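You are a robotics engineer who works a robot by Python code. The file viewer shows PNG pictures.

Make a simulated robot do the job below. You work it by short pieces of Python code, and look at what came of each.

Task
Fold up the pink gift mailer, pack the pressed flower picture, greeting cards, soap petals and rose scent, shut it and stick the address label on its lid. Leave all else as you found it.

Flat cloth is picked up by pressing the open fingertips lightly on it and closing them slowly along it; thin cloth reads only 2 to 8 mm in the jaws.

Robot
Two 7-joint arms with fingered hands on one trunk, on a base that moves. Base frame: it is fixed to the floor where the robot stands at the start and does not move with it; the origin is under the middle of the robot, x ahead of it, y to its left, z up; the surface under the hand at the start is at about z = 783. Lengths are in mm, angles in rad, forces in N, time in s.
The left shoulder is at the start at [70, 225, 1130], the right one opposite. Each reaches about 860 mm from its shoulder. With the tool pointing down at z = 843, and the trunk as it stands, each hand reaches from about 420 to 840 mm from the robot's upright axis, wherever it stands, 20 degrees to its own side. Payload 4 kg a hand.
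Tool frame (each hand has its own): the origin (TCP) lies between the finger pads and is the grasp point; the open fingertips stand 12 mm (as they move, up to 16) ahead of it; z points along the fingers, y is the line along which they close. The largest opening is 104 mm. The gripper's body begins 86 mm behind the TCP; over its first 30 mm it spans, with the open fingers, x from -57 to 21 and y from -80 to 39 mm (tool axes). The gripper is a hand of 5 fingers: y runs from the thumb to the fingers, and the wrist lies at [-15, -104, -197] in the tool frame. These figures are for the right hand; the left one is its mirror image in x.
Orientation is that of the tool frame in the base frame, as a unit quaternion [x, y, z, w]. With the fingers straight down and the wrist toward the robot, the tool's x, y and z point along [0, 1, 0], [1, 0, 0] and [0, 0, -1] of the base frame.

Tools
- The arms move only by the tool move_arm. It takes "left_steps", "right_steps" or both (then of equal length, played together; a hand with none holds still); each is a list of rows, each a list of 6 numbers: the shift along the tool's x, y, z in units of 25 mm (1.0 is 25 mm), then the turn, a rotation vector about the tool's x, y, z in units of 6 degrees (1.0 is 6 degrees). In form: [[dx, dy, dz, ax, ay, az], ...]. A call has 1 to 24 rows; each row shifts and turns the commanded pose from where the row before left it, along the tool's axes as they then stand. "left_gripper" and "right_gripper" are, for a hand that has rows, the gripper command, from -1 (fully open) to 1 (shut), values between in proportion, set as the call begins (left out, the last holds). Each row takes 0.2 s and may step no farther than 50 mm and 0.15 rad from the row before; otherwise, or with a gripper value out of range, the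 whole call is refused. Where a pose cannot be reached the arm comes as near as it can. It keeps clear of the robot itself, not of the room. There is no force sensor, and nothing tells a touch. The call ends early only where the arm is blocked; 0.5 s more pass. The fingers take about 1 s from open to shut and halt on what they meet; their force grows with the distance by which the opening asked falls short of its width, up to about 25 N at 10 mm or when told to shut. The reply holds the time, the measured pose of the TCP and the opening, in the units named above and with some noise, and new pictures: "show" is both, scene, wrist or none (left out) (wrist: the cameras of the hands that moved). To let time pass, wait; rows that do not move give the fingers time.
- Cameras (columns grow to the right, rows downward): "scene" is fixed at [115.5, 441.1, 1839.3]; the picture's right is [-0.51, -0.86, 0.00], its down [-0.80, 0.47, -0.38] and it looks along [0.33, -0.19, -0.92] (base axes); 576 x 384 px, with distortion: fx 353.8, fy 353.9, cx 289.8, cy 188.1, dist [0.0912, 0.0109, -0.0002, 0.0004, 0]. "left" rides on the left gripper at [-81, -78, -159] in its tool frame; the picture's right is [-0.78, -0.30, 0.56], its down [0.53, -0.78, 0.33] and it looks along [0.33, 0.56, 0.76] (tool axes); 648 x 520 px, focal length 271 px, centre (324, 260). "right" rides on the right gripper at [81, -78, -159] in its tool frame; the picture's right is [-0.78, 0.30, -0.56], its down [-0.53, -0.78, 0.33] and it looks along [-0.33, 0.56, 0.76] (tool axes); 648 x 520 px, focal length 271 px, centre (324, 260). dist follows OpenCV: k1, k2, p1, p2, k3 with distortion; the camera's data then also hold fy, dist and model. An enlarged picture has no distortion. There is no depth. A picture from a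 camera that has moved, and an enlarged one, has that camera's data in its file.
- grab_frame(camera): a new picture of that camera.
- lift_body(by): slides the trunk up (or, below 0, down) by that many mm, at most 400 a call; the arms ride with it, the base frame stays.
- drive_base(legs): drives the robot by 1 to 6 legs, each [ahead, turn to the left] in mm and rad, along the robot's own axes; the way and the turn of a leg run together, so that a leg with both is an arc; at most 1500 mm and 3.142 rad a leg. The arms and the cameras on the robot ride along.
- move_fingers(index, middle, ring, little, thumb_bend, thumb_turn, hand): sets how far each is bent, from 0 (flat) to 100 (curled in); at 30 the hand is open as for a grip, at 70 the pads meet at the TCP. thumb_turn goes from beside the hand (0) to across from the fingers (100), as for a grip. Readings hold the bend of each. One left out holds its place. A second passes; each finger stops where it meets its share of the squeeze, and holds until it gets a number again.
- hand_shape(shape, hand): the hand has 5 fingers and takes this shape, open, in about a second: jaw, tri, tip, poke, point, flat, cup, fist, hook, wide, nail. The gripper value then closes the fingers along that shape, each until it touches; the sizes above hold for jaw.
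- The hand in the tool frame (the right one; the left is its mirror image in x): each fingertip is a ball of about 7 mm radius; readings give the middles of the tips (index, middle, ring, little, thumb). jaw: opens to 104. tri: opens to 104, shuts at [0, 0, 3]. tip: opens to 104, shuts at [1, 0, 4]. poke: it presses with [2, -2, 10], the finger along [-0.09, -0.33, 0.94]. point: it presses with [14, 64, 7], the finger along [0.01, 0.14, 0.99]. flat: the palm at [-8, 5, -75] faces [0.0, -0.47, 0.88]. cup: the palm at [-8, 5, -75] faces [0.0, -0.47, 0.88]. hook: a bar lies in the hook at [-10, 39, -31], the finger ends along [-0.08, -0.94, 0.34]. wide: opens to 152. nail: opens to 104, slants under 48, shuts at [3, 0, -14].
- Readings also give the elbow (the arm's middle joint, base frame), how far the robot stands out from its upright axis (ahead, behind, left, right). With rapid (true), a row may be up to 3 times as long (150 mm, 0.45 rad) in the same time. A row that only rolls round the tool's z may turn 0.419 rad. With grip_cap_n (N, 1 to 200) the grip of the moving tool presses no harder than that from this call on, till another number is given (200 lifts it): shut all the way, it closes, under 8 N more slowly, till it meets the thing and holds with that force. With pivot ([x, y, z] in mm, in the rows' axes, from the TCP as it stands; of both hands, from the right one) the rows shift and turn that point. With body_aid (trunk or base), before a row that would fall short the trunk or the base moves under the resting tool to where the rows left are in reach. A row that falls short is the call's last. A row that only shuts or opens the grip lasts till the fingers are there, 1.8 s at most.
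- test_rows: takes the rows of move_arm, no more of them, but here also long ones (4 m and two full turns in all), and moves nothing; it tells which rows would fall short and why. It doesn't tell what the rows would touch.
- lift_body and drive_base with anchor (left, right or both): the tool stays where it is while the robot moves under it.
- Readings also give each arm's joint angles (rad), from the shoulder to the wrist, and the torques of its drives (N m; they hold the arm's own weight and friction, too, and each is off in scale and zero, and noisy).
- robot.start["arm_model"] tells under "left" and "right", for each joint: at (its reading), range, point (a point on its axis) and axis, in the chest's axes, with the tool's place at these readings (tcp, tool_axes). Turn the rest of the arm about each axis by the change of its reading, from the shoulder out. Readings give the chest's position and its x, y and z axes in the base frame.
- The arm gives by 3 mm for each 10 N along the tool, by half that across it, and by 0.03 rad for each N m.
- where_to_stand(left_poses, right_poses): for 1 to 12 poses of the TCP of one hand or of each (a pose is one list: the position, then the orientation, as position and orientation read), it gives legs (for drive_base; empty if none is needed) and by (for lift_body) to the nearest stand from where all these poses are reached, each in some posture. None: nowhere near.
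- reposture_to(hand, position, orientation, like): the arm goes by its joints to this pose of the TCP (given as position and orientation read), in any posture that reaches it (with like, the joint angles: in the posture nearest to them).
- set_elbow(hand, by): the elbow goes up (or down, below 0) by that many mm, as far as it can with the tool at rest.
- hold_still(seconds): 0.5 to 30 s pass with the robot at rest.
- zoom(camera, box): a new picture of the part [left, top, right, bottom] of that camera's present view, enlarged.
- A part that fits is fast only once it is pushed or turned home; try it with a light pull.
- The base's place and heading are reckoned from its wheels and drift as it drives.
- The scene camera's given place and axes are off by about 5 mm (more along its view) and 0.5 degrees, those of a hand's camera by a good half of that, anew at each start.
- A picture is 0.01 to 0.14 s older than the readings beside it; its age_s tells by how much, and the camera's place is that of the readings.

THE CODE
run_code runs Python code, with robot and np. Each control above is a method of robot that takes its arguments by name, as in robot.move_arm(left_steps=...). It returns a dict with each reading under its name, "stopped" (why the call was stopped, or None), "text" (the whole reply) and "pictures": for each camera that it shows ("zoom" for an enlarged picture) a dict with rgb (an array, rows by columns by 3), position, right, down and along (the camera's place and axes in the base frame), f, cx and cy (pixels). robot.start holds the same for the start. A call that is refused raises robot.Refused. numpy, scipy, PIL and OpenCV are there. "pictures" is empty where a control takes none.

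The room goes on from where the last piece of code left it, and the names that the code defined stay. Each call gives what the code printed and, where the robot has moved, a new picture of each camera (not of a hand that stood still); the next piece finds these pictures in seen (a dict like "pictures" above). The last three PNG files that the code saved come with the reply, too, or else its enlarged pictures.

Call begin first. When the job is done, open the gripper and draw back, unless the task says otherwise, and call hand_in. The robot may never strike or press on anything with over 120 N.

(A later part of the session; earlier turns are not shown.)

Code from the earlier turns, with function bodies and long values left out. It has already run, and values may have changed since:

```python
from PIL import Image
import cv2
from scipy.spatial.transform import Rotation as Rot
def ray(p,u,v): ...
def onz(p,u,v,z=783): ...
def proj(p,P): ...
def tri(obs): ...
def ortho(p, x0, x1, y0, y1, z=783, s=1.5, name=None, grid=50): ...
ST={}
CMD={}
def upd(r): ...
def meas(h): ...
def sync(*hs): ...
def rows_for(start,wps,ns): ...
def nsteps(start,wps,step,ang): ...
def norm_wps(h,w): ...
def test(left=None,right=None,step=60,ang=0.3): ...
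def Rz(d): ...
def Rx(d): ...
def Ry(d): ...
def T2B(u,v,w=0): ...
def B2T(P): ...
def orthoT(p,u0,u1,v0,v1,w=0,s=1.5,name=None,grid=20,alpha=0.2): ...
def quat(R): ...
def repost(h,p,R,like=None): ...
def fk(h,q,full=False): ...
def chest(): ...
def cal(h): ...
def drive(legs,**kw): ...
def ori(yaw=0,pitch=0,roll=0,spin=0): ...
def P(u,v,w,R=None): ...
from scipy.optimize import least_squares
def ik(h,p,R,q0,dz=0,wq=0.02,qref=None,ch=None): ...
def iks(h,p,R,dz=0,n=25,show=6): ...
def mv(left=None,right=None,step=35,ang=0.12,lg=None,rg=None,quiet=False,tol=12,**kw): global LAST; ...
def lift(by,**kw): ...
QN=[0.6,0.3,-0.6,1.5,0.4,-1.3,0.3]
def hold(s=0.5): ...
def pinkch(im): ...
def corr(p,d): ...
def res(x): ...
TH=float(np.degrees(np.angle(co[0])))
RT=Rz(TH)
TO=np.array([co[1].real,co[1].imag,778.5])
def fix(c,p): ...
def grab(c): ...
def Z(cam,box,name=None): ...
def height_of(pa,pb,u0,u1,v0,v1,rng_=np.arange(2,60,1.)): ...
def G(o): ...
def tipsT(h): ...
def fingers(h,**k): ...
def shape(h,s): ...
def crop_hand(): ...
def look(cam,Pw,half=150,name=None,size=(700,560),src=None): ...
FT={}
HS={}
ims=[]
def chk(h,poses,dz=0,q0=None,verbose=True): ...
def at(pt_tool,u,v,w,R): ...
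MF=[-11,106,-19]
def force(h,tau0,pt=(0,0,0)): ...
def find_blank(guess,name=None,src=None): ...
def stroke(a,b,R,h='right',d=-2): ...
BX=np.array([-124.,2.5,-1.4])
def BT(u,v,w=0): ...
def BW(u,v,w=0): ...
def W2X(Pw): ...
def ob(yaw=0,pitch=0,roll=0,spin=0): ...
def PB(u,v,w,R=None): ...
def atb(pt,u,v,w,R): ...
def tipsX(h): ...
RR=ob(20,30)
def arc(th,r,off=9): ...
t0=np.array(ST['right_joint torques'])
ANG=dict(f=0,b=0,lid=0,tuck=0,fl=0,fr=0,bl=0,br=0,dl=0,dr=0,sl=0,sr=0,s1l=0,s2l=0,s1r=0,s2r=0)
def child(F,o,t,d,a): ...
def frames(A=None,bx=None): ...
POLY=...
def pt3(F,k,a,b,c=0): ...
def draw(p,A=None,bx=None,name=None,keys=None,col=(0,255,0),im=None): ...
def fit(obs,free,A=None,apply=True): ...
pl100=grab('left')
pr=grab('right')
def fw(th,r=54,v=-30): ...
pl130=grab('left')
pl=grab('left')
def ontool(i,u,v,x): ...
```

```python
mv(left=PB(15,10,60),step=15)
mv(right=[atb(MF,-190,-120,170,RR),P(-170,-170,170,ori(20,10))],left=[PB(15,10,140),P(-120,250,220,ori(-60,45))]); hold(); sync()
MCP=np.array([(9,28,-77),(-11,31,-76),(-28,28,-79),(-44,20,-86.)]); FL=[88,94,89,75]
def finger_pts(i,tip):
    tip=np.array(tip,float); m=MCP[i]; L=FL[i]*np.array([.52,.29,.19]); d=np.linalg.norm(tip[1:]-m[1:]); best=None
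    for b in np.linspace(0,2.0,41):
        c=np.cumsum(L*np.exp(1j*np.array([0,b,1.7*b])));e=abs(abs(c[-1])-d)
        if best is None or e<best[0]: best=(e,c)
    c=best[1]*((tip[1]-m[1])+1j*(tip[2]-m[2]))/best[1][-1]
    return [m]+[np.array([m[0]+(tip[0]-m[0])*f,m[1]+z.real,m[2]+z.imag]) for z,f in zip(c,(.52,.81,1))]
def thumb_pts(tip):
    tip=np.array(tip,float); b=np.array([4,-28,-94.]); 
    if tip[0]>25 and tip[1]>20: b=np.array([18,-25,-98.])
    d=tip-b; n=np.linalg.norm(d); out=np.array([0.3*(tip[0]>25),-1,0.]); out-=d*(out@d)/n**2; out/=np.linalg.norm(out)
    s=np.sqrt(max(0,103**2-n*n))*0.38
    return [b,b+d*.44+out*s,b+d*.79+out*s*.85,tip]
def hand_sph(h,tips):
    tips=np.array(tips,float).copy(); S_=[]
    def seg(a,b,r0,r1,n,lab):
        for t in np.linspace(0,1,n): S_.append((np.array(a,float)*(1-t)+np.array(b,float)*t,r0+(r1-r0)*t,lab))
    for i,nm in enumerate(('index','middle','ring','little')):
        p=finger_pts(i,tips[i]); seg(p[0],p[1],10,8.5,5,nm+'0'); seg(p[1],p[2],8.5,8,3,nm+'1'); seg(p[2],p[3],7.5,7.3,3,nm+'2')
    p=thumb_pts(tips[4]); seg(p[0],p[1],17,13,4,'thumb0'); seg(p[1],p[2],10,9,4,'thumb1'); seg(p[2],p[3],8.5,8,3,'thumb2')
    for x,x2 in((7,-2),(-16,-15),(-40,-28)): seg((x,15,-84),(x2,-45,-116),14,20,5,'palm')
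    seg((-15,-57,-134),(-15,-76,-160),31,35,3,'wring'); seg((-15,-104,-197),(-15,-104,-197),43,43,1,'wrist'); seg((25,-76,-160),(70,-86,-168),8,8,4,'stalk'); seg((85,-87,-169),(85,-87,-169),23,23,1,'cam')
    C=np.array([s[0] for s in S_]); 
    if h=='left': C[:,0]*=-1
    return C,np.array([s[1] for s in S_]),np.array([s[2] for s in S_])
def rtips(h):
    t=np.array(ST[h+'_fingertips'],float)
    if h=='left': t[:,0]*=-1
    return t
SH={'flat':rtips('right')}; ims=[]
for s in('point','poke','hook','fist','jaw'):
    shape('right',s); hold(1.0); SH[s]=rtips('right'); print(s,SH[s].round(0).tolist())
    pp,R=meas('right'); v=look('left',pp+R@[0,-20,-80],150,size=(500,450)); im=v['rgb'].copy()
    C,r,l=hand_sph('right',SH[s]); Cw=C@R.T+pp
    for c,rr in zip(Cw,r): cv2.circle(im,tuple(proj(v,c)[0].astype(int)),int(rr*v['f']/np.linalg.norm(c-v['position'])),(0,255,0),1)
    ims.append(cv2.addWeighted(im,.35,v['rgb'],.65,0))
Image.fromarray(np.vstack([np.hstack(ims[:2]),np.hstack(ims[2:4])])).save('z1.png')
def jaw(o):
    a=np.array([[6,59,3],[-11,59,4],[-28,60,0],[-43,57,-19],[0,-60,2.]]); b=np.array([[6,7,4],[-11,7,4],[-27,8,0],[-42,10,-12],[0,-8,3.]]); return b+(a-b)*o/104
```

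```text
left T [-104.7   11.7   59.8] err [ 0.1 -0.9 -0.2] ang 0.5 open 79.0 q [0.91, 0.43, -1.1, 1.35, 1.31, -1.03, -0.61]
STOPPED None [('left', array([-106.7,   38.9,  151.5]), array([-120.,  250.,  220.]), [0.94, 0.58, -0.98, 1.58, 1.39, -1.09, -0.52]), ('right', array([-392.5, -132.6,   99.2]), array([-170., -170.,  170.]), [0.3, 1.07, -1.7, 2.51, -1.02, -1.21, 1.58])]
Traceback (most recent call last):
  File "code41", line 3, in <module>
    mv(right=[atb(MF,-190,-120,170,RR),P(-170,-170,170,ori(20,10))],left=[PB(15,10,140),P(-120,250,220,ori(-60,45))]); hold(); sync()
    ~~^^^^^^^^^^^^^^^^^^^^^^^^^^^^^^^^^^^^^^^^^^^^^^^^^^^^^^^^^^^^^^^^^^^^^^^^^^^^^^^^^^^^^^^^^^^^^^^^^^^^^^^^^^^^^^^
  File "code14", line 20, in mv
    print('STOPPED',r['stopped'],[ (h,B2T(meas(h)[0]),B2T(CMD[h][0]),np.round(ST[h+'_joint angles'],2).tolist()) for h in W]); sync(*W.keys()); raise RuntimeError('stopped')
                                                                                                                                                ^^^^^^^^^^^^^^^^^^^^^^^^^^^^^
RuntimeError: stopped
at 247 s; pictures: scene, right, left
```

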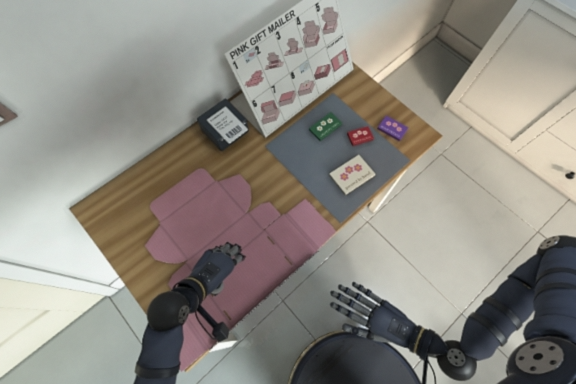

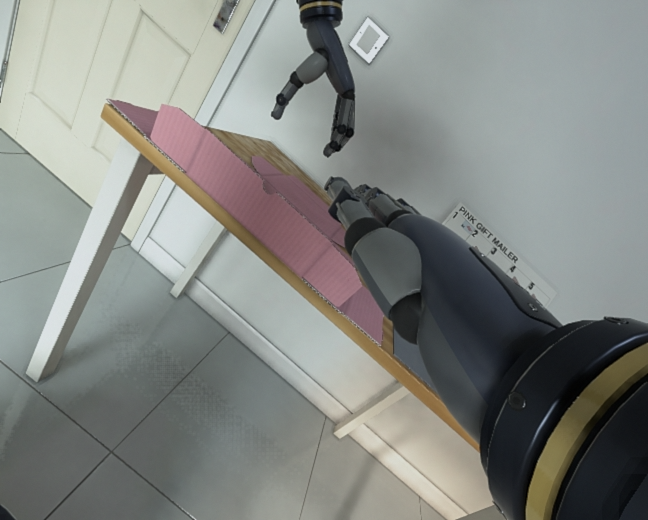

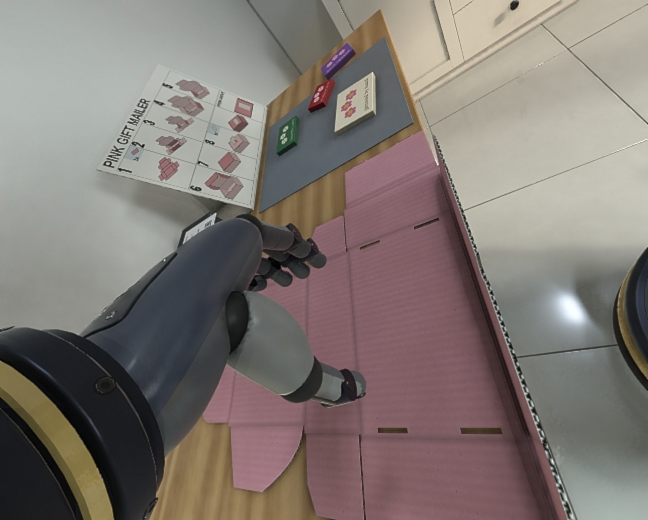

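```python
mv(right=P(-200,-140,150,ori(20,10)),left=P(-130,250,220,ori(-65,45))); hold(); sync()
MCP=np.array([(9,28,-77),(-11,31,-76),(-28,28,-79),(-44,20,-86.)]); FL=[88,94,89,75]
def finger_pts(i,tip):
    tip=np.array(tip,float); m=MCP[i]; L=FL[i]*np.array([.52,.29,.19]); d=np.linalg.norm(tip[1:]-m[1:]); best=None
    for b in np.linspace(0,2.0,41):
        c=np.cumsum(L*np.exp(1j*np.array([0,b,1.7*b])));e=abs(abs(c[-1])-d)
        if best is None or e<best[0]: best=(e,c)
    c=best[1]*((tip[1]-m[1])+1j*(tip[2]-m[2]))/best[1][-1]
    return [m]+[np.array([m[0]+(tip[0]-m[0])*f,m[1]+z.real,m[2]+z.imag]) for z,f in zip(c,(.52,.81,1))]
def thumb_pts(tip):
    tip=np.array(tip,float); b=np.array([4,-28,-94.]); 
    if tip[0]>25 and tip[1]>20: b=np.array([18,-25,-98.])
    d=tip-b; n=np.linalg.norm(d); out=np.array([0.3*(tip[0]>25),-1,0.]); out-=d*(out@d)/n**2; out/=np.linalg.norm(out)
    s=np.sqrt(max(0,103**2-n*n))*0.38
    return [b,b+d*.44+out*s,b+d*.79+out*s*.85,tip]
def hand_sph(h,tips):
    tips=np.array(tips,float).copy(); S_=[]
    def seg(a,b,r0,r1,n,lab):
        for t in np.linspace(0,1,n): S_.append((np.array(a,float)*(1-t)+np.array(b,float)*t,r0+(r1-r0)*t,lab))
    for i,nm in enumerate(('index','middle','ring','little')):
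        p=finger_pts(i,tips[i]); seg(p[0],p[1],10,8.5,5,nm+'0'); seg(p[1],p[2],8.5,8,3,nm+'1'); seg(p[2],p[3],7.5,7.3,3,nm+'2')
    p=thumb_pts(tips[4]); seg(p[0],p[1],17,13,4,'thumb0'); seg(p[1],p[2],10,9,4,'thumb1'); seg(p[2],p[3],8.5,8,3,'thumb2')
    for x,x2 in((7,-2),(-16,-15),(-40,-28)): seg((x,15,-84),(x2,-45,-116),14,20,5,'palm')
    seg((-15,-57,-134),(-15,-76,-160),31,35,3,'wring'); seg((-15,-104,-197),(-15,-104,-197),43,43,1,'wrist'); seg((25,-76,-160),(70,-86,-168),8,8,4,'stalk'); seg((85,-87,-169),(85,-87,-169),23,23,1,'cam')
    C=np.array([s[0] for s in S_]); 
    if h=='left': C[:,0]*=-1
    return C,np.array([s[1] for s in S_]),np.array([s[2] for s in S_])
def rtips(h):
    t=np.array(ST[h+'_fingertips'],float)
    if h=='left': t[:,0]*=-1
    return t
SH={'flat':rtips('right')}; ims=[]
for s in('point','poke','hook','fist','jaw'):
    shape('right',s); hold(1.0); SH[s]=rtips('right'); print(s,SH[s].round(0).tolist())
    pp,R=meas('right'); v=look('left',pp+R@[0,-20,-80],150,size=(500,450)); im=v['rgb'].copy()
    C,r,l=hand_sph('right',SH[s]); Cw=C@R.T+pp
    for c,rr in zip(Cw,r): cv2.circle(im,tuple(int(k) for k in proj(v,c)[0]),int(rr*v['f']/np.linalg.norm(c-v['position'])),(0,255,0),1)
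    ims.append(cv2.addWeighted(im,.35,v['rgb'],.65,0))
Image.fromarray(np.vstack([np.hstack(ims[:2]),np.hstack(ims[2:4])])).save('z1.png')
def jaw(o):
    a=np.array([[6,59,3],[-11,59,4],[-28,60,0],[-43,57,-19],[0,-60,2.]]); b=np.array([[6,7,4],[-11,7,4],[-27,8,0],[-42,10,-12],[0,-8,3.]]); return b+(a-b)*o/104
```

```text
STOPPED None [('left', array([-109.9,   71.2,  159.9]), array([-130.,  250.,  220.]), [0.86, 0.69, -0.9, 1.65, 1.47, -1.02, -0.6]), ('right', array([-383.4, -131.1,   98.9]), array([-200., -140.,  150.]), [0.32, 1.07, -1.68, 2.51, -0.96, -1.2, 1.56])]
Traceback (most recent call last):
  File "code42", line 2, in <module>
    mv(right=P(-200,-140,150,ori(20,10)),left=P(-130,250,220,ori(-65,45))); hold(); sync()
    ~~^^^^^^^^^^^^^^^^^^^^^^^^^^^^^^^^^^^^^^^^^^^^^^^^^^^^^^^^^^^^^^^^^^^^
  File "code14", line 20, in mv
    print('STOPPED',r['stopped'],[ (h,B2T(meas(h)[0]),B2T(CMD[h][0]),np.round(ST[h+'_joint angles'],2).tolist()) for h in W]); sync(*W.keys()); raise RuntimeError('stopped')
                                                                                                                                                ^^^^^^^^^^^^^^^^^^^^^^^^^^^^^
RuntimeError: stopped
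at 248 s; pictures: scene, right, left
```

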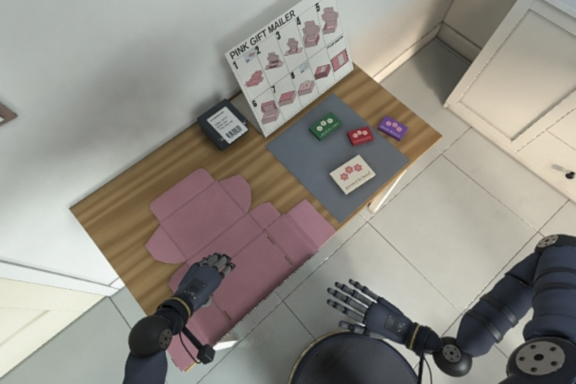

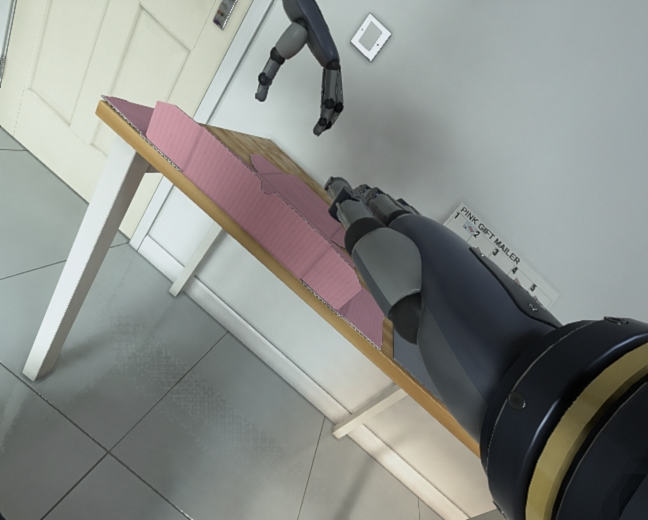

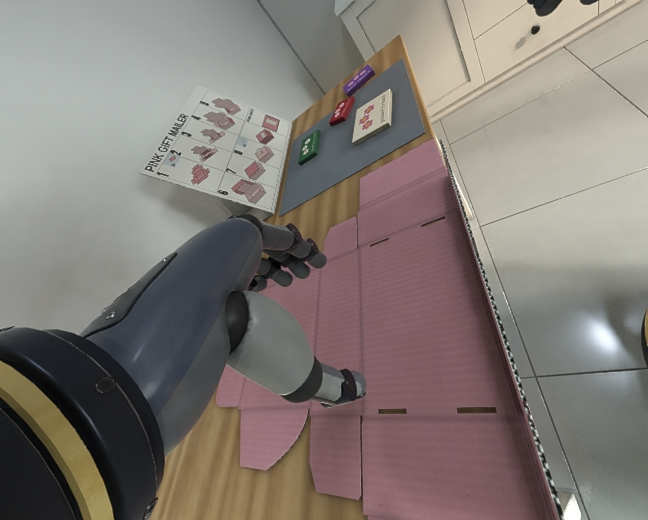

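```python
MCP=np.array([(9,28,-77),(-11,31,-76),(-28,28,-79),(-44,20,-86.)]); FL=[88,94,89,75]
def finger_pts(i,tip):
    tip=np.array(tip,float); m=MCP[i]; L=FL[i]*np.array([.52,.29,.19]); d=np.linalg.norm(tip[1:]-m[1:]); best=None
    for b in np.linspace(0,2.0,41):
        c=np.cumsum(L*np.exp(1j*np.array([0,b,1.7*b])));e=abs(abs(c[-1])-d)
        if best is None or e<best[0]: best=(e,c)
    c=best[1]*((tip[1]-m[1])+1j*(tip[2]-m[2]))/best[1][-1]
    return [m]+[np.array([m[0]+(tip[0]-m[0])*f,m[1]+z.real,m[2]+z.imag]) for z,f in zip(c,(.52,.81,1))]
def thumb_pts(tip):
    tip=np.array(tip,float); b=np.array([4,-28,-94.]); 
    if tip[0]>25 and tip[1]>20: b=np.array([18,-25,-98.])
    d=tip-b; n=np.linalg.norm(d); out=np.array([0.3*(tip[0]>25),-1,0.]); out-=d*(out@d)/n**2; out/=np.linalg.norm(out)
    s=np.sqrt(max(0,103**2-n*n))*0.38
    return [b,b+d*.44+out*s,b+d*.79+out*s*.85,tip]
def hand_sph(h,tips):
    tips=np.array(tips,float).copy(); S_=[]
    def seg(a,b,r0,r1,n,lab):
        for t in np.linspace(0,1,n): S_.append((np.array(a,float)*(1-t)+np.array(b,float)*t,r0+(r1-r0)*t,lab))
    for i,nm in enumerate(('index','middle','ring','little')):
        p=finger_pts(i,tips[i]); seg(p[0],p[1],10,8.5,5,nm+'0'); seg(p[1],p[2],8.5,8,3,nm+'1'); seg(p[2],p[3],7.5,7.3,3,nm+'2')
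    p=thumb_pts(tips[4]); seg(p[0],p[1],17,13,4,'thumb0'); seg(p[1],p[2],10,9,4,'thumb1'); seg(p[2],p[3],8.5,8,3,'thumb2')
    for x,x2 in((7,-2),(-16,-15),(-40,-28)): seg((x,15,-84),(x2,-45,-116),14,20,5,'palm')
    seg((-15,-57,-134),(-15,-76,-160),31,35,3,'wring'); seg((-15,-104,-197),(-15,-104,-197),43,43,1,'wrist'); seg((25,-76,-160),(70,-86,-168),8,8,4,'stalk'); seg((85,-87,-169),(85,-87,-169),23,23,1,'cam')
    C=np.array([s[0] for s in S_]); 
    if h=='left': C[:,0]*=-1
    return C,np.array([s[1] for s in S_]),np.array([s[2] for s in S_])
def rtips(h):
    t=np.array(ST[h+'_fingertips'],float)
    if h=='left': t[:,0]*=-1
    return t
def jaw(o):
    a=np.array([[6,59,3],[-11,59,4],[-28,60,0],[-43,57,-19],[0,-60,2.]]); b=np.array([[6,7,4],[-11,7,4],[-27,8,0],[-42,10,-12],[0,-8,3.]]); return b+(a-b)*o/104
SH={'flat':rtips('right')}
def rec():
  ims=[]
  for s in('point','poke','hook','fist','jaw'):
    shape('right',s); hold(1.0); SH[s]=rtips('right'); print(s,SH[s].round(0).tolist())
    pp,R=meas('right'); v=look('left',pp+R@[0,-20,-80],150,size=(500,450)); im=v['rgb'].copy()
    C,r,l=hand_sph('right',SH[s]); Cw=C@R.T+pp
    for c,rr in zip(Cw,r): cv2.circle(im,tuple(int(k) for k in proj(v,c)[0]),int(rr*v['f']/np.linalg.norm(c-v['position'])),(0,255,0),1)
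    ims.append(cv2.addWeighted(im,.35,v['rgb'],.65,0))
  Image.fromarray(np.vstack([np.hstack(ims[:2]),np.hstack(ims[2:4])])).save('z1.png')
mv(right=P(-300,-131,100))
mv(right=P(-220,-140,130,ori(10,10)),left=P(-150,230,220,ori(-75,45))); hold(); sync()
rec()
```

```text
right T [-299.8 -129.6  101.8] err [0.2 1.4 1.8] ang 0.2 open 0.0 q [0.52, 1.03, -1.56, 2.41, -0.65, -1.08, 1.52]
left T [-150.   229.8  222.9] err [ 0.  -0.2  2.9] ang 0.3 open 79.0 q [0.34, 0.98, -0.31, 1.57, 2.4, -1.11, -1.42]
right T [-221.7 -136.2  127.2] err [-1.7  3.8 -2.8] ang 0.6 open 0.0 q [0.88, 0.87, -1.39, 2.3, 0.25, -1.28, 1.27]
point [[14.0, 63.0, -0.0], [-10.0, -7.0, -56.0], [-25.0, -9.0, -63.0], [-38.0, -10.0, -67.0], [19.0, 30.0, -26.0]]
poke [[2.0, -0.0, 2.0], [-9.0, -4.0, -46.0], [-24.0, -8.0, -54.0], [-37.0, -8.0, -61.0], [6.0, -2.0, -42.0]]
hook [[9.0, 33.0, -17.0], [-10.0, 36.0, -10.0], [-29.0, 31.0, -15.0], [-47.0, 20.0, -30.0], [50.0, 48.0, -42.0]]
fist [[5.0, -5.0, -58.0], [-10.0, -7.0, -56.0], [-25.0, -9.0, -62.0], [-38.0, -10.0, -66.0], [20.0, 18.0, -20.0]]
jaw [[6.0, 60.0, 3.0], [-10.0, 59.0, 4.0], [-27.0, 60.0, 0.0], [-43.0, 57.0, -19.0], [0.0, -59.0, 1.0]]
at 264 s; pictures: scene, right, left, z1.png
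```

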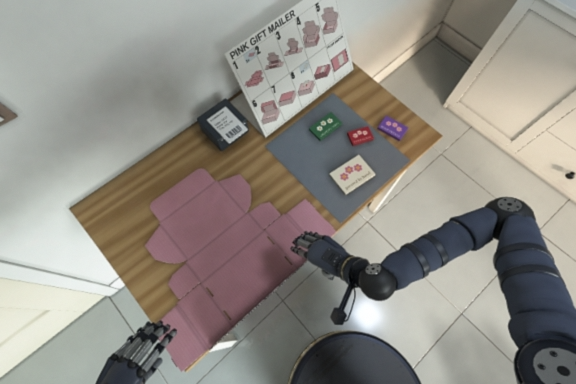

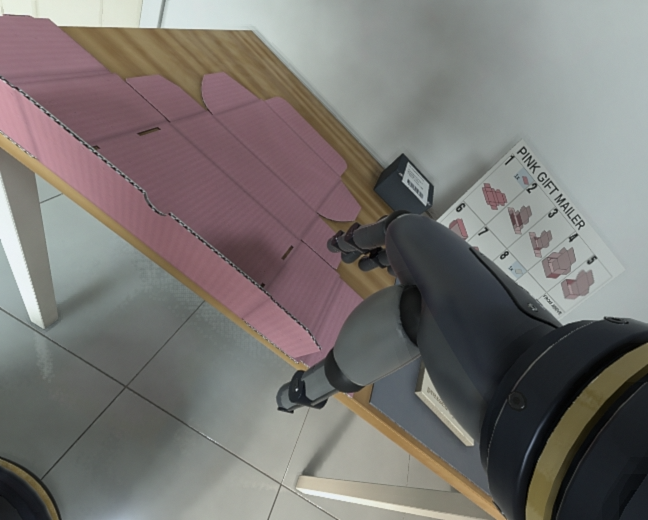

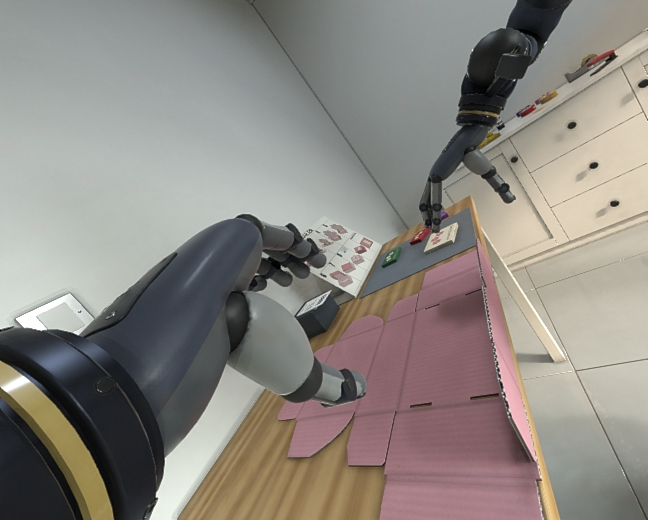

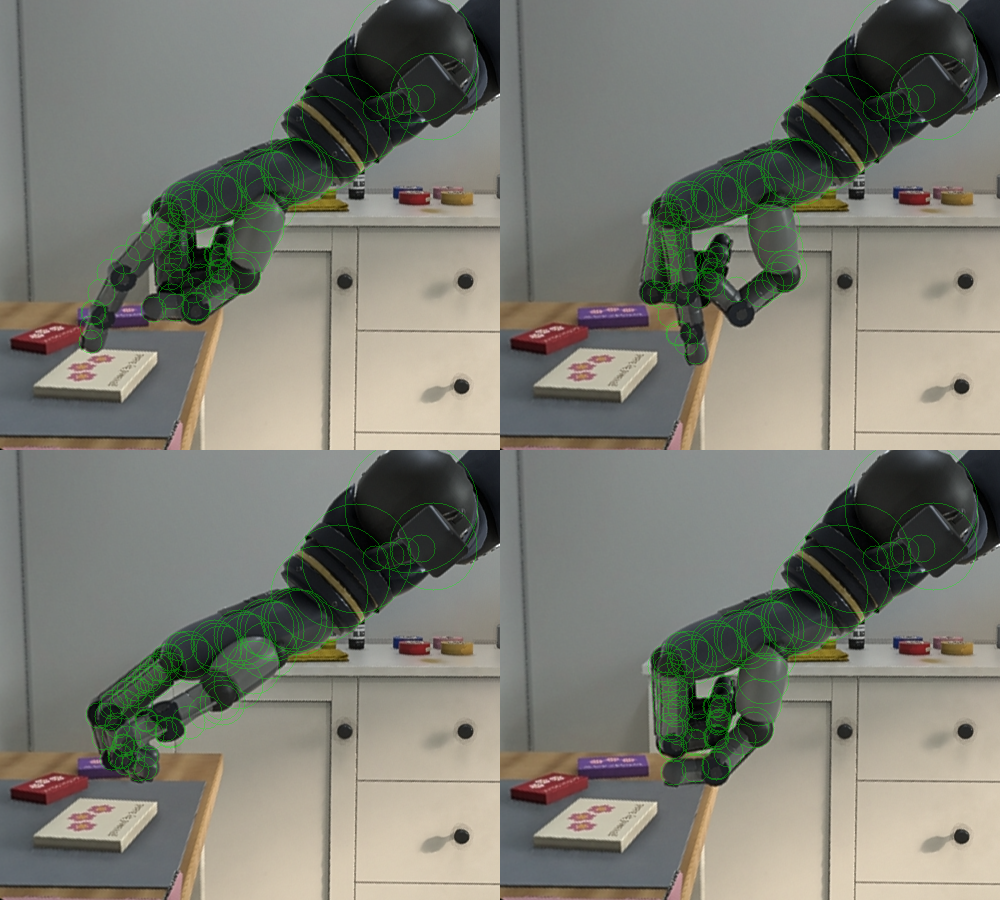

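```python
FL=[85,91,86,73]
_hs={}
def HSP(h,tips):
    k=(h,np.round(tips).tobytes())
    if k not in _hs: _hs[k]=hand_sph(h,tips)
    return _hs[k]
def pdist(C,Fk,poly):
    L=(C-Fk[0])@Fk[1]; a=np.array(poly,float); b=np.roll(a,-1,0); e=b-a
    d=L[:,None,:2]-a[None]; t=np.clip((d*e).sum(2)/(e*e).sum(1),0,1); de=np.linalg.norm(d-t[...,None]*e,axis=2).min(1)
    y=L[:,1][:,None]; cr=((a[:,1]>y)!=(b[:,1]>y))&(L[:,0][:,None]<a[:,0]+(y-a[:,1])*e[:,0]/np.where(e[:,1]==0,1e-9,e[:,1]))
    ins=cr.sum(1)%2==1
    return np.hypot(np.where(ins,0,de),L[:,2])-1
def clear(h,tips,pose,A=None,ign=(),bx=None,n=3,keys=None,elbow=None,F=None):
    C,r,l=HSP(h,np.array(tips,float)); C=C@pose[1].T+pose[0]; F=frames(A,bx) if F is None else F; out=[]
    if elbow is not None:
        wr=C[l=='wrist'][0]; C=np.vstack([C,np.linspace(wr,elbow,7)[1:]]); r=np.r_[r,[45]*6]; l=np.r_[l,['forearm']*6]
    for k in list(keys or POLY)+['table']:
        if k=='table':
            t=B2T(C); d=np.linalg.norm(np.c_[np.maximum(0,-193-t[:,0]),np.maximum(0,t[:,1]-277),np.maximum(0,t[:,2])],axis=1)-r
        else: d=pdist(C,F[k],POLY[k])-r
        for lab,pk in ign:
            if pk in(k,'*'): d=np.where(np.char.startswith(l,lab),999,d)
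        i=d.argmin(); out.append((round(float(d[i])),str(l[i]),k))
    return sorted(out)[:n]
def hh(tl,pl,tr,pr):
    a,ra,la=HSP('left',np.array(tl,float)); b,rb,lb=HSP('right',np.array(tr,float))
    D=np.linalg.norm((a@pl[1].T+pl[0])[:,None]-(b@pr[1].T+pr[0])[None],axis=2)-ra[:,None]-rb[None]; i,j=np.unravel_index(D.argmin(),D.shape); return round(float(D.min())),str(la[i]),str(lb[j])
def chest_at(u,z,v=0): return (np.r_[T2B(u,v)[:2],z],RT)
def ikm(h,pose,ch,q0=None):
    best=None
    for q in ([q0] if q0 is not None else [])+[QN,[0.8,0.8,-0.8,1.3,1.6,-0.8,-0.8],[0.3,0.6,-1.3,1.7,-1,-1,1.6]]:
        r=ik(h,*pose,q,ch=ch,qref=[0.6,0.7,-0.6,1.3,0,-0.6,0]); s=r[2] if r[1]<2 else -r[1]
        if best is None or s>best[0]+0.1: best=(s,r[0],r[3])
        if s>0.45: break
    return best
MFL=[11,106,-19]
def bw(th,r,v,R,pt,off=9): a,w=arc(th,r,off); return atb(pt,76.7-a,v,w,R)
poses={'pinch':('left',PB(-80,35,55,ob(0,10))),'pinchup':('left',PB(-80,35,170,ob(0,10))),
 'holdA':('left',atb(MFL,25,-10,6,ob(-90,12))),'holdB':('left',atb(MFL,-15,10,6,ob(-90,12))),
 'scoop60':('right',atb(MF,225,-128,9,ob(60,20))),'scoop80':('right',atb(MF,225,-128,9,ob(80,20))),'up':('right',bw(75,148,-128,ob(80,20),MF)),
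 'p2a':('right',bw(55,60,-90,ob(95,45),SH['point'][0])),'p2b':('right',bw(135,62,-90,ob(90,45),SH['point'][0]))}
for u in(-600,-540,-480):
    for z in(1160,1230):
        print(u,z,{k:round(float(ikm(h,p,chest_at(u,z))[0]),2) for k,(h,p) in poses.items()})
```

```text
-600 1160 {'pinch': 0.21, 'pinchup': 0.02, 'holdA': 0.67, 'holdB': 0.72, 'scoop60': 0.71, 'scoop80': -32.24, 'up': 0.93, 'p2a': -26.54, 'p2b': 0.82}
-600 1230 {'pinch': 0.35, 'pinchup': 0.14, 'holdA': 0.71, 'holdB': 0.75, 'scoop60': 0.54, 'scoop80': -63.47, 'up': 0.49, 'p2a': -64.59, 'p2b': 0.63}
-540 1160 {'pinch': 0.09, 'pinchup': -46.3, 'holdA': 0.78, 'holdB': 0.68, 'scoop60': 0.84, 'scoop80': 0.5, 'up': 0.52, 'p2a': 0.59, 'p2b': 0.96}
-540 1230 {'pinch': 0.24, 'pinchup': -6.4, 'holdA': 0.82, 'holdB': 0.87, 'scoop60': 0.72, 'scoop80': -16.66, 'up': 0.56, 'p2a': -13.39, 'p2b': 0.33}
-480 1160 {'pinch': -11.86, 'pinchup': -103.6, 'holdA': 0.61, 'holdB': 0.49, 'scoop60': 0.97, 'scoop80': 0.54, 'up': 0.59, 'p2a': 0.79, 'p2b': 0.96}
-480 1230 {'pinch': 0.17, 'pinchup': -65.56, 'holdA': 0.8, 'holdB': 0.69, 'scoop60': 0.83, 'scoop80': 0.57, 'up': 0.64, 'p2a': 0.23, 'p2b': 0.38}
at 264 s; pictures: none, as the robot has not moved
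```

```python
SCW=[np.eye(3),np.zeros(3)]   # extra world transform of the scene camera after drives
_Z0=Z;_g0=grab
def scw(p):
    q=dict(p); q['position']=SCW[0]@p['position']+SCW[1]
    for k in('right','down','along'): q[k]=SCW[0]@p[k]
    return q
def Z(cam,box,name=None):
    p=_Z0(cam,box,name); return scw(p) if cam=='scene' else p
def grab(c):
    p=_g0(c); return scw(p) if c=='scene' else p
def lab3(im):
    a=cv2.cvtColor(im,cv2.COLOR_RGB2LAB).astype(np.float32); return cv2.GaussianBlur(np.dstack([a[...,0]*0.3,a[...,1],a[...,2]]),(0,0),1.5)
def rereg(pts,cams=('left','right'),apply=True):
    global TO,RT,TH
    sc=Z('scene',[60,60,450,384]); A=[];B=[]; s=2
    for c in cams:
        p=grab(c)
        for u,v in pts:
            t=orthoT(sc,u-22,u+22,v-22,v+22,w=1,s=s,grid=0); im=orthoT(p,u-37,u+37,v-37,v+37,w=1,s=s,grid=0)
            if (im.sum(2)==0).any() or (t.sum(2)==0).any(): continue
            m=cv2.matchTemplate(lab3(im),lab3(t),cv2.TM_CCOEFF_NORMED); i,j=np.unravel_index(m.argmax(),m.shape)
            if m.max()<0.85 or not(0<i<60 and 0<j<60): continue
            A.append(u+1j*v); B.append(u-(i-30)/s+1j*(v-(j-30)/s)); print(c,(u,v),(-(i-30)/s,-(j-30)/s),round(float(m.max()),2),end=' | ')
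    A=np.array(A);B=np.array(B); k=np.ones(len(A),bool)
    for it in range(3):
        r=np.sum((B[k]-B[k].mean())*np.conj(A[k]-A[k].mean())); r/=abs(r); t=B[k].mean()-r*A[k].mean(); e=np.abs(r*A+t-B); k=e<max(2.5,np.median(e)*2)
    print('\nshift',np.round(t,1),'rot',round(np.degrees(np.angle(r)),2),'res',e.round(1))
    if apply: shiftT(t.real,t.imag,np.degrees(np.angle(r)))
def shiftT(du,dv,da):
    global TO,RT,TH
    TOn=T2B(du,dv); W=Rz(da); SCW[1]=W@(SCW[1]-TO)+TOn; SCW[0]=W@SCW[0]; TO=TOn; TH+=da; RT=Rz(TH)
mv(right=P(-120,-200,130,ori(15,5)),left=P(-120,200,130,ori(-15,5)))
drive([[70,0]]); hold(); sync()
def bpts(): return [tuple(np.round(BT(a,b)[:2]).astype(int)) for a,b in[(40.5,112),(40.5,-112),(138,188),(138,-188),(276,177),(276,-177),(303,107),(303,-107),(157,120),(157,-120),(373,97),(373,-97),(73,279),(73,-279)]]
rereg(bpts())
```

```text
left T [-122.1  201.1  127.7] err [-2.1  1.1 -2.3] ang 0.3 open 79.0 q [0.61, 0.92, -0.81, 2.0, 0.63, -1.11, 0.68]
right T [-121.2 -203.1  131. ] err [-1.2 -3.1  1. ] ang 0.5 open 97.3 q [1.09, 0.93, -1.38, 1.92, 0.69, -0.96, 0.88]
base [-193.4, 349.6, 0.169] stopped None T [-594.3    1.3    2.8] hd -2.8
left (np.int64(-78), np.int64(114)) (np.float64(1.5), np.float64(-1.0)) 0.92 | left (np.int64(158), np.int64(176)) (np.float64(3.0), np.float64(-3.5)) 0.95 | left (np.int64(154), np.int64(-178)) (np.float64(3.0), np.float64(-4.0)) 0.99 | left (np.int64(184), np.int64(106)) (np.float64(2.0), np.float64(-1.0)) 0.99 | left (np.int64(182), np.int64(-108)) (np.float64(2.0), np.float64(-2.5)) 0.99 | left (np.int64(39), np.int64(121)) (np.float64(1.5), np.float64(0.0)) 0.95 | left (np.int64(36), np.int64(-119)) (np.float64(1.5), np.float64(-2.0)) 0.96 | left (np.int64(254), np.int64(95)) (np.float64(2.5), np.float64(-1.0)) 1.0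 | left (np.int64(252), np.int64(-99)) (np.float64(3.5), np.float64(-2.5)) 0.99 | right (np.int64(-81), np.int64(-110)) (np.float64(-0.5), np.float64(0.0)) 0.91 | right (np.int64(16), np.int64(-187)) (np.float64(0.0), np.float64(-0.5)) 0.99 | right (np.int64(158), np.int64(176)) (np.float64(0.5), np.float64(0.0)) 0.99 | right (np.int64(154), np.int64(-178)) (np.float64(1.0), np.float64(-0.5)) 0.99 | right (np.int64(184), np.int64(106)) (np.float64(0.0), np.float64(-1.0)) 0.99 | right (np.int64(182), np.int64(-108)) (np.float64(0.0), np.float64(-0.5)) 0.99 | right (np.int64(39), np.int64(121)) (np.float64(0.0), np.float64(-1.0)) 0.97 | right (np.int64(36), np.int64(-119)) (np.float64(0.0), np.float64(-0.5)) 0.96 | right (np.int64(254), np.int64(95)) (np.float64(0.0), np.float64(-1.0)) 0.99 | right (np.int64(252), np.int64(-99)) (np.float64(0.5), np.float64(0.0)) 0.99 | 
shift (0.8-0.6j) rot -0.07 res [0.7 3.3 4.  1.1 2.1 0.9 1.6 1.6 3.2 1.3 0.6 1.  0.5 0.9 0.8 1.  0.7 0.9 1. ]
at 273 s; pictures: scene, right, left, 337_zoom.png
```

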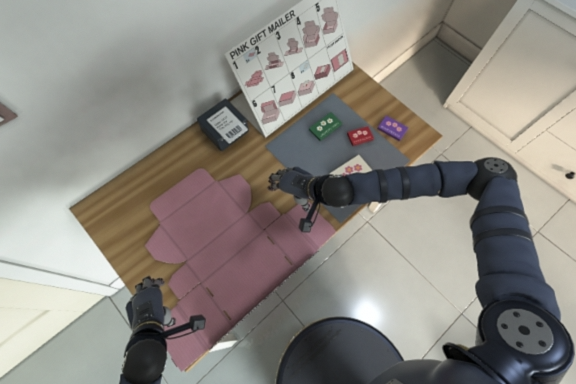

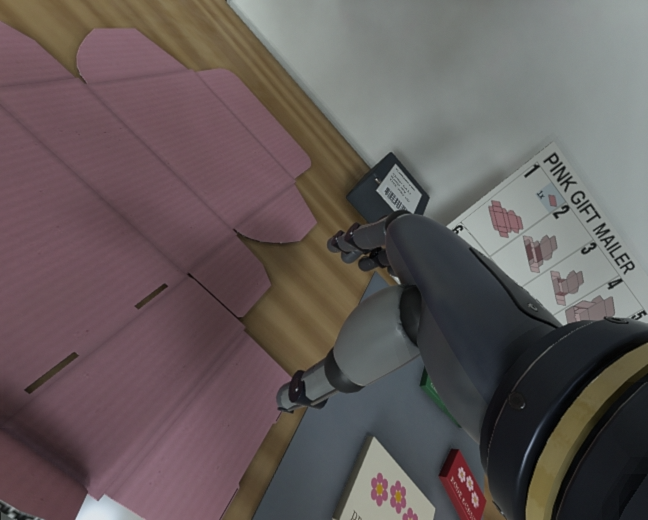

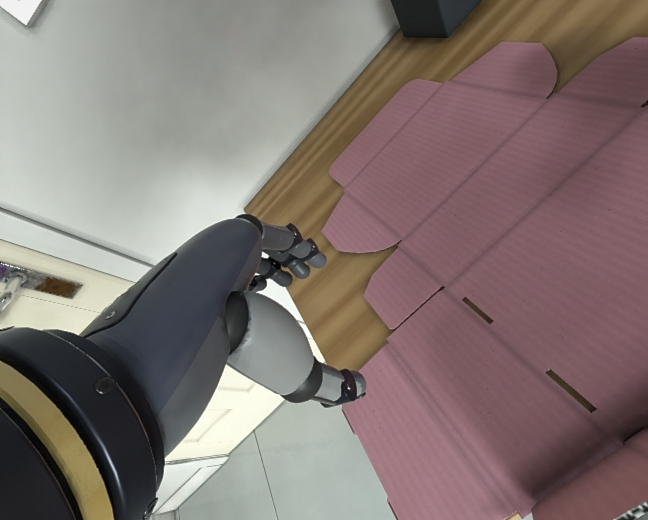

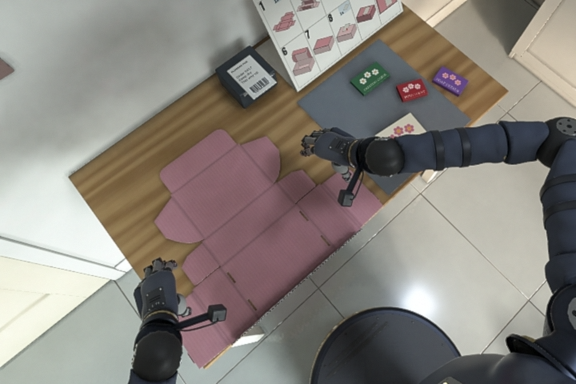

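```python
def tilted(F,piv,axis,deg):
    W=Rot.from_rotvec(np.array(axis)*np.radians(deg)).as_matrix(); return {k:(W@(o-piv)+piv,W@M) for k,(o,M) in F.items()}
Ft=tilted(frames(),BW(378,0,0),RT@[0,1,0],11)
print(W2X(pt3(Ft,'f',50,0)),W2X(pt3(Ft,'dr',70,100)))
for y in(55,65,75):
    for pt in(20,12,5):
        R=ob(y,pt); po=atb(MF,245,-135,9,R); s=ikm('right',po,chest())
        print(y,pt,round(s[0],2),clear('right',SH['flat'],po,F=Ft,ign=[('middle2','table'),('index2','table'),('ring2','table')],elbow=s[2],n=4))
```

```text
[-63.8   0.2 137.5] [ 257.5 -177.    24.9]
55 20 0.43 [(-9, 'cam', 's2r'), (-2, 'ring1', 'dr'), (7, 'little2', 'table'), (14, 'thumb0', 'br')]
55 12 0.59 [(-7, 'ring1', 'dr'), (0, 'thumb0', 'br'), (10, 'middle1', 'table'), (22, 'index2', 'lid')]
55 5 0.63 [(-9, 'index0', 'dr'), (-6, 'thumb0', 'br'), (12, 'middle1', 'table'), (21, 'index2', 'lid')]
65 20 -32.49 [(-3, 'ring1', 'dr'), (7, 'cam', 's2r'), (7, 'little2', 'table'), (24, 'middle2', 'lid')]
65 12 -16.29 [(-8, 'ring1', 'dr'), (10, 'middle1', 'table'), (15, 'thumb1', 'br'), (24, 'middle2', 'lid')]
65 5 -4.75 [(-9, 'index0', 'dr'), (9, 'thumb1', 'br'), (12, 'middle1', 'table'), (24, 'middle2', 'lid')]
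75 20 -75.83 [(-4, 'ring1', 'dr'), (7, 'little2', 'table'), (24, 'middle2', 'lid'), (30, 'thumb2', 'br')]
75 12 -57.68 [(-9, 'middle0', 'dr'), (10, 'middle1', 'table'), (24, 'middle2', 'lid'), (25, 'thumb2', 'br')]
75 5 -47.42 [(-7, 'middle1', 'dr'), (12, 'middle1', 'table'), (22, 'thumb2', 'br'), (24, 'middle2', 'lid')]
at 273 s; pictures: none, as the robot has not moved
```

```python
shape('right','flat'); hold(1)
RS=ob(57,14)
mv(right=[atb(MF,180,-230,130,RS),atb(MF,190,-220,40,RS)])
RP_=ob(0,6)
chk('left',[PB(-88,-5,120,RP_),PB(-80.5,-5,50,RP_),PB(-68,-5,140,RP_)])
mv(left=[PB(-60,60,140,ob(-5,6)),PB(-88,-5,120,RP_)],lg=G(40)); hold(); sync()
mv(left=PB(-80.5,-5,50),step=15); print(tipsX('left'))
mv(left=(None,None),lg=1); hold(0.6); print(ST['left_opening'],tipsX('left'))
```

```text
right T [   5.5 -295.5   -3.9] err [ 1.8 -0.4  0.2] ang 0.5 open 0.1 q [0.87, 0.73, -1.19, 0.93, 2.2, -0.78, -1.44]
left [-208.    -1.2  120. ] err 0.0 margin 0.2 [0.22, 0.15, -0.94, 2.25, -0.36, -1.81, 0.85] elb [-435.9  249.9  129.8]
left [-200.5   -1.3   50. ] err 0.0 margin 0.41 [0.09, 0.19, -0.9, 2.1, -0.41, -1.56, 0.89] elb [-475.9  262.5  123.1]
left [-188.    -1.4  140. ] err 0.0 margin 0.16 [0.28, 0.11, -0.88, 2.24, -0.32, -1.85, 0.79] elb [-417.4  236.5  134.3]
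left T [-210.    -1.1  119.6] err [-2.   0.1 -0.4] ang 0.1 open 39.5 q [0.5, 0.32, -1.19, 2.26, -0.13, -1.89, 1.19]
left T [-199.3   -1.8   50.1] err [ 1.2 -0.5  0.1] ang 0.0 open 39.5 q [0.45, 0.37, -1.25, 2.1, -0.18, -1.68, 1.28]
[[ -51.7  -11.4   48.9]
 [ -51.9    5.7   49. ]
 [ -52.1   21.2   52.4]
 [ -50.5   36.9   65.5]
 [-106.6   -4.5   43.7]]
left T [-199.4   -2.    50. ] err [ 1.  -0.7  0. ] ang 0.2 open 0.1 q [0.45, 0.37, -1.25, 2.1, -0.18, -1.68, 1.27]
0.1 [[-73.1 -10.7  46.2]
 [-73.9   5.8  47.4]
 [-77.5  21.7  50.3]
 [-78.4  36.7  63.8]
 [-85.3  -6.7  46.8]]
at 288 s; pictures: scene, right, left
```

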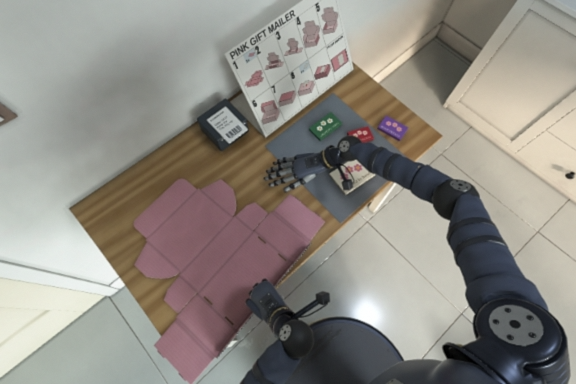

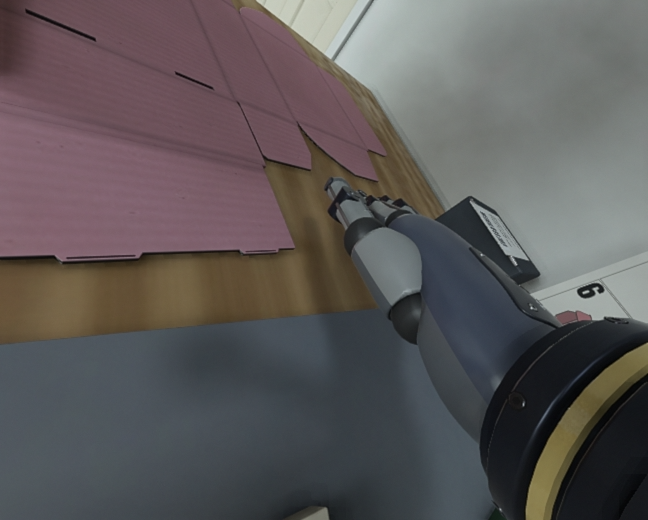

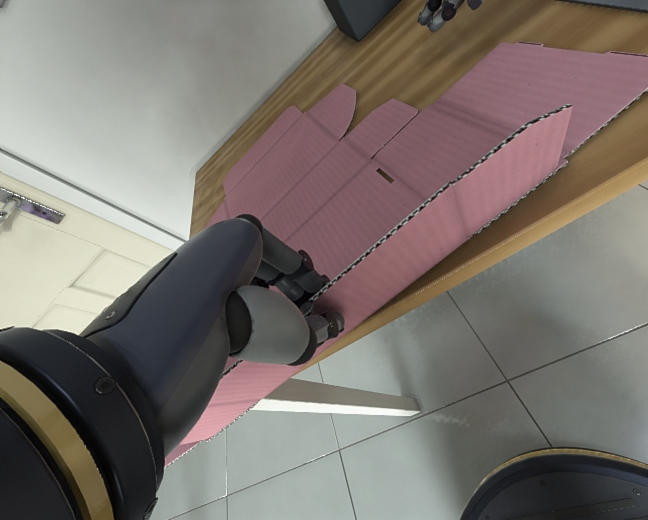

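```python
def top(name='o1.png',A=None,c=None,half=330,size=(900,760),ov=True):
    v=look('scene',BW(60,0,20) if c is None else c,half,size=size)
    Image.fromarray(cv2.addWeighted(draw(v,A),.5,v['rgb'],.5,0) if ov else v['rgb']).save(name); return v
pc=CMD['left'][0].copy()
mv(left=(pc+[0,0,15],ob(-10,6)),step=5,ang=0.03); hold()
mv(left=(pc+[0,0,60],None),step=8); hold()
print(ST['left_opening'],tipsX('left'))
v=top()
look('right',BW(200,-100,20),200,'z1.png')
```

```text
left T [-198.7   -2.    66.2] err [ 1.7 -0.8  1.2] ang 0.3 open 0.1 q [0.49, 0.44, -1.24, 2.17, -0.08, -1.58, 1.16]
left T [-198.9   -0.8  111.1] err [1.6 0.5 1.1] ang 0.2 open 0.1 q [0.55, 0.41, -1.2, 2.26, -0.01, -1.71, 1.12]
0.1 [[-71.6 -10.4 108. ]
 [-73.3   4.6 107.5]
 [-73.5  21.8 112.2]
 [-70.9  36.6 124.8]
 [-84.9  -5.3 108.1]]
at 292 s; pictures: scene, left, o1.png, z1.png
```

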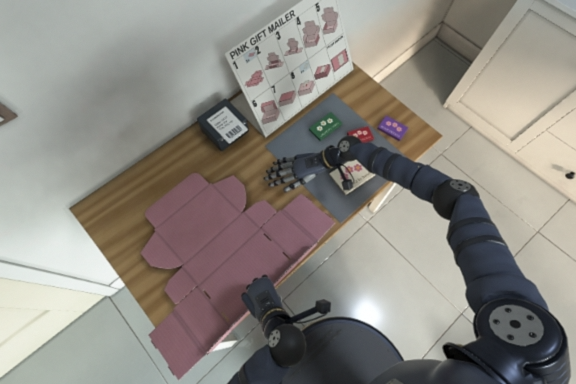

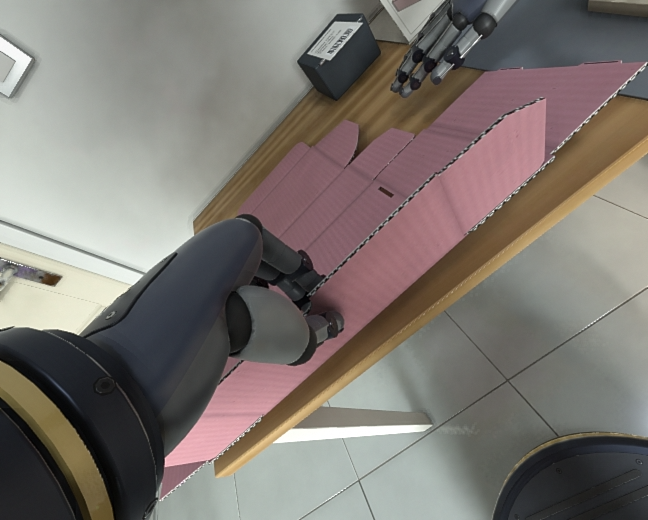

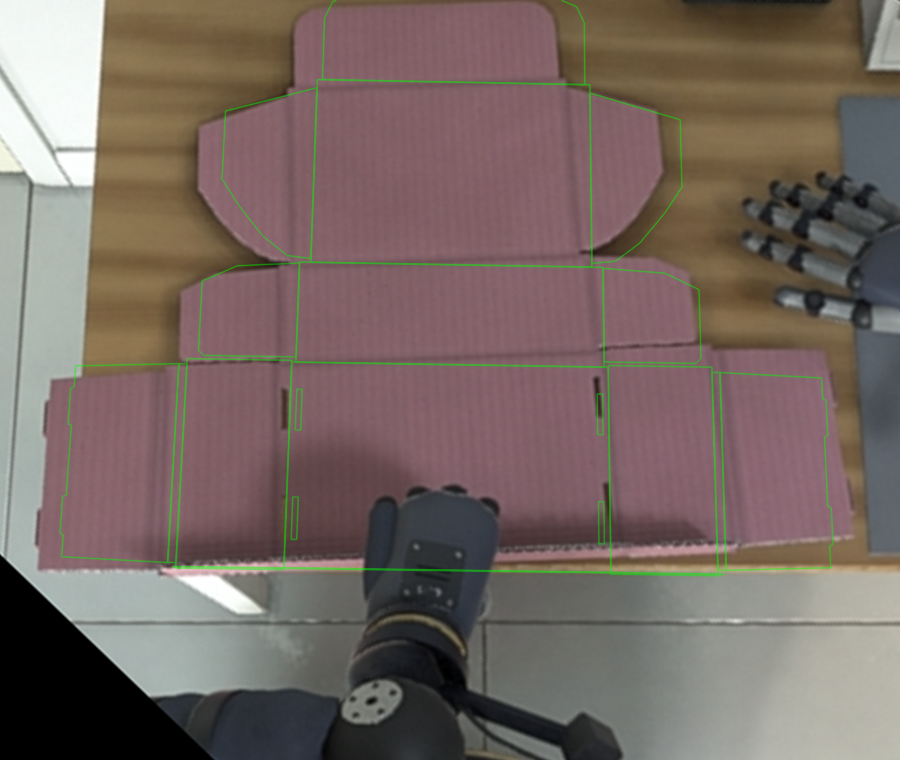

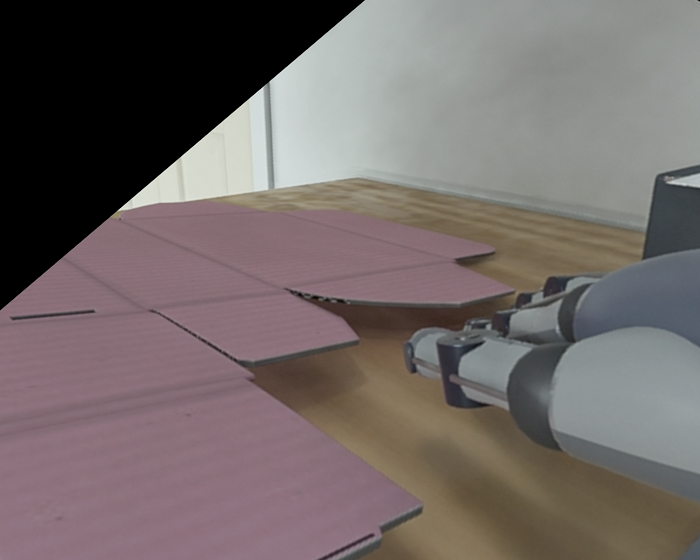

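```python
mv(left=(pc+[0,0,110],ob(-13,18)),step=8,ang=0.04); hold()
print(ST['left_opening'],tipsX('left'))
v=top(ov=False)
vr=look('right',BW(200,-100,30),150,'z1.png')
```

```text
left T [-198.9   -0.8  161.9] err [1.6 0.5 1.9] ang 0.5 open 0.1 q [0.58, 0.45, -1.26, 2.4, -0.18, -1.7, 1.12]
0.1 [[-70.5 -14.6 160.3]
 [-71.1   5.6 158.6]
 [-73.   20.6 163.4]
 [-72.1  36.7 175.3]
 [-84.4  -3.8 158. ]]
at 294 s; pictures: scene, left, o1.png, z1.png
```

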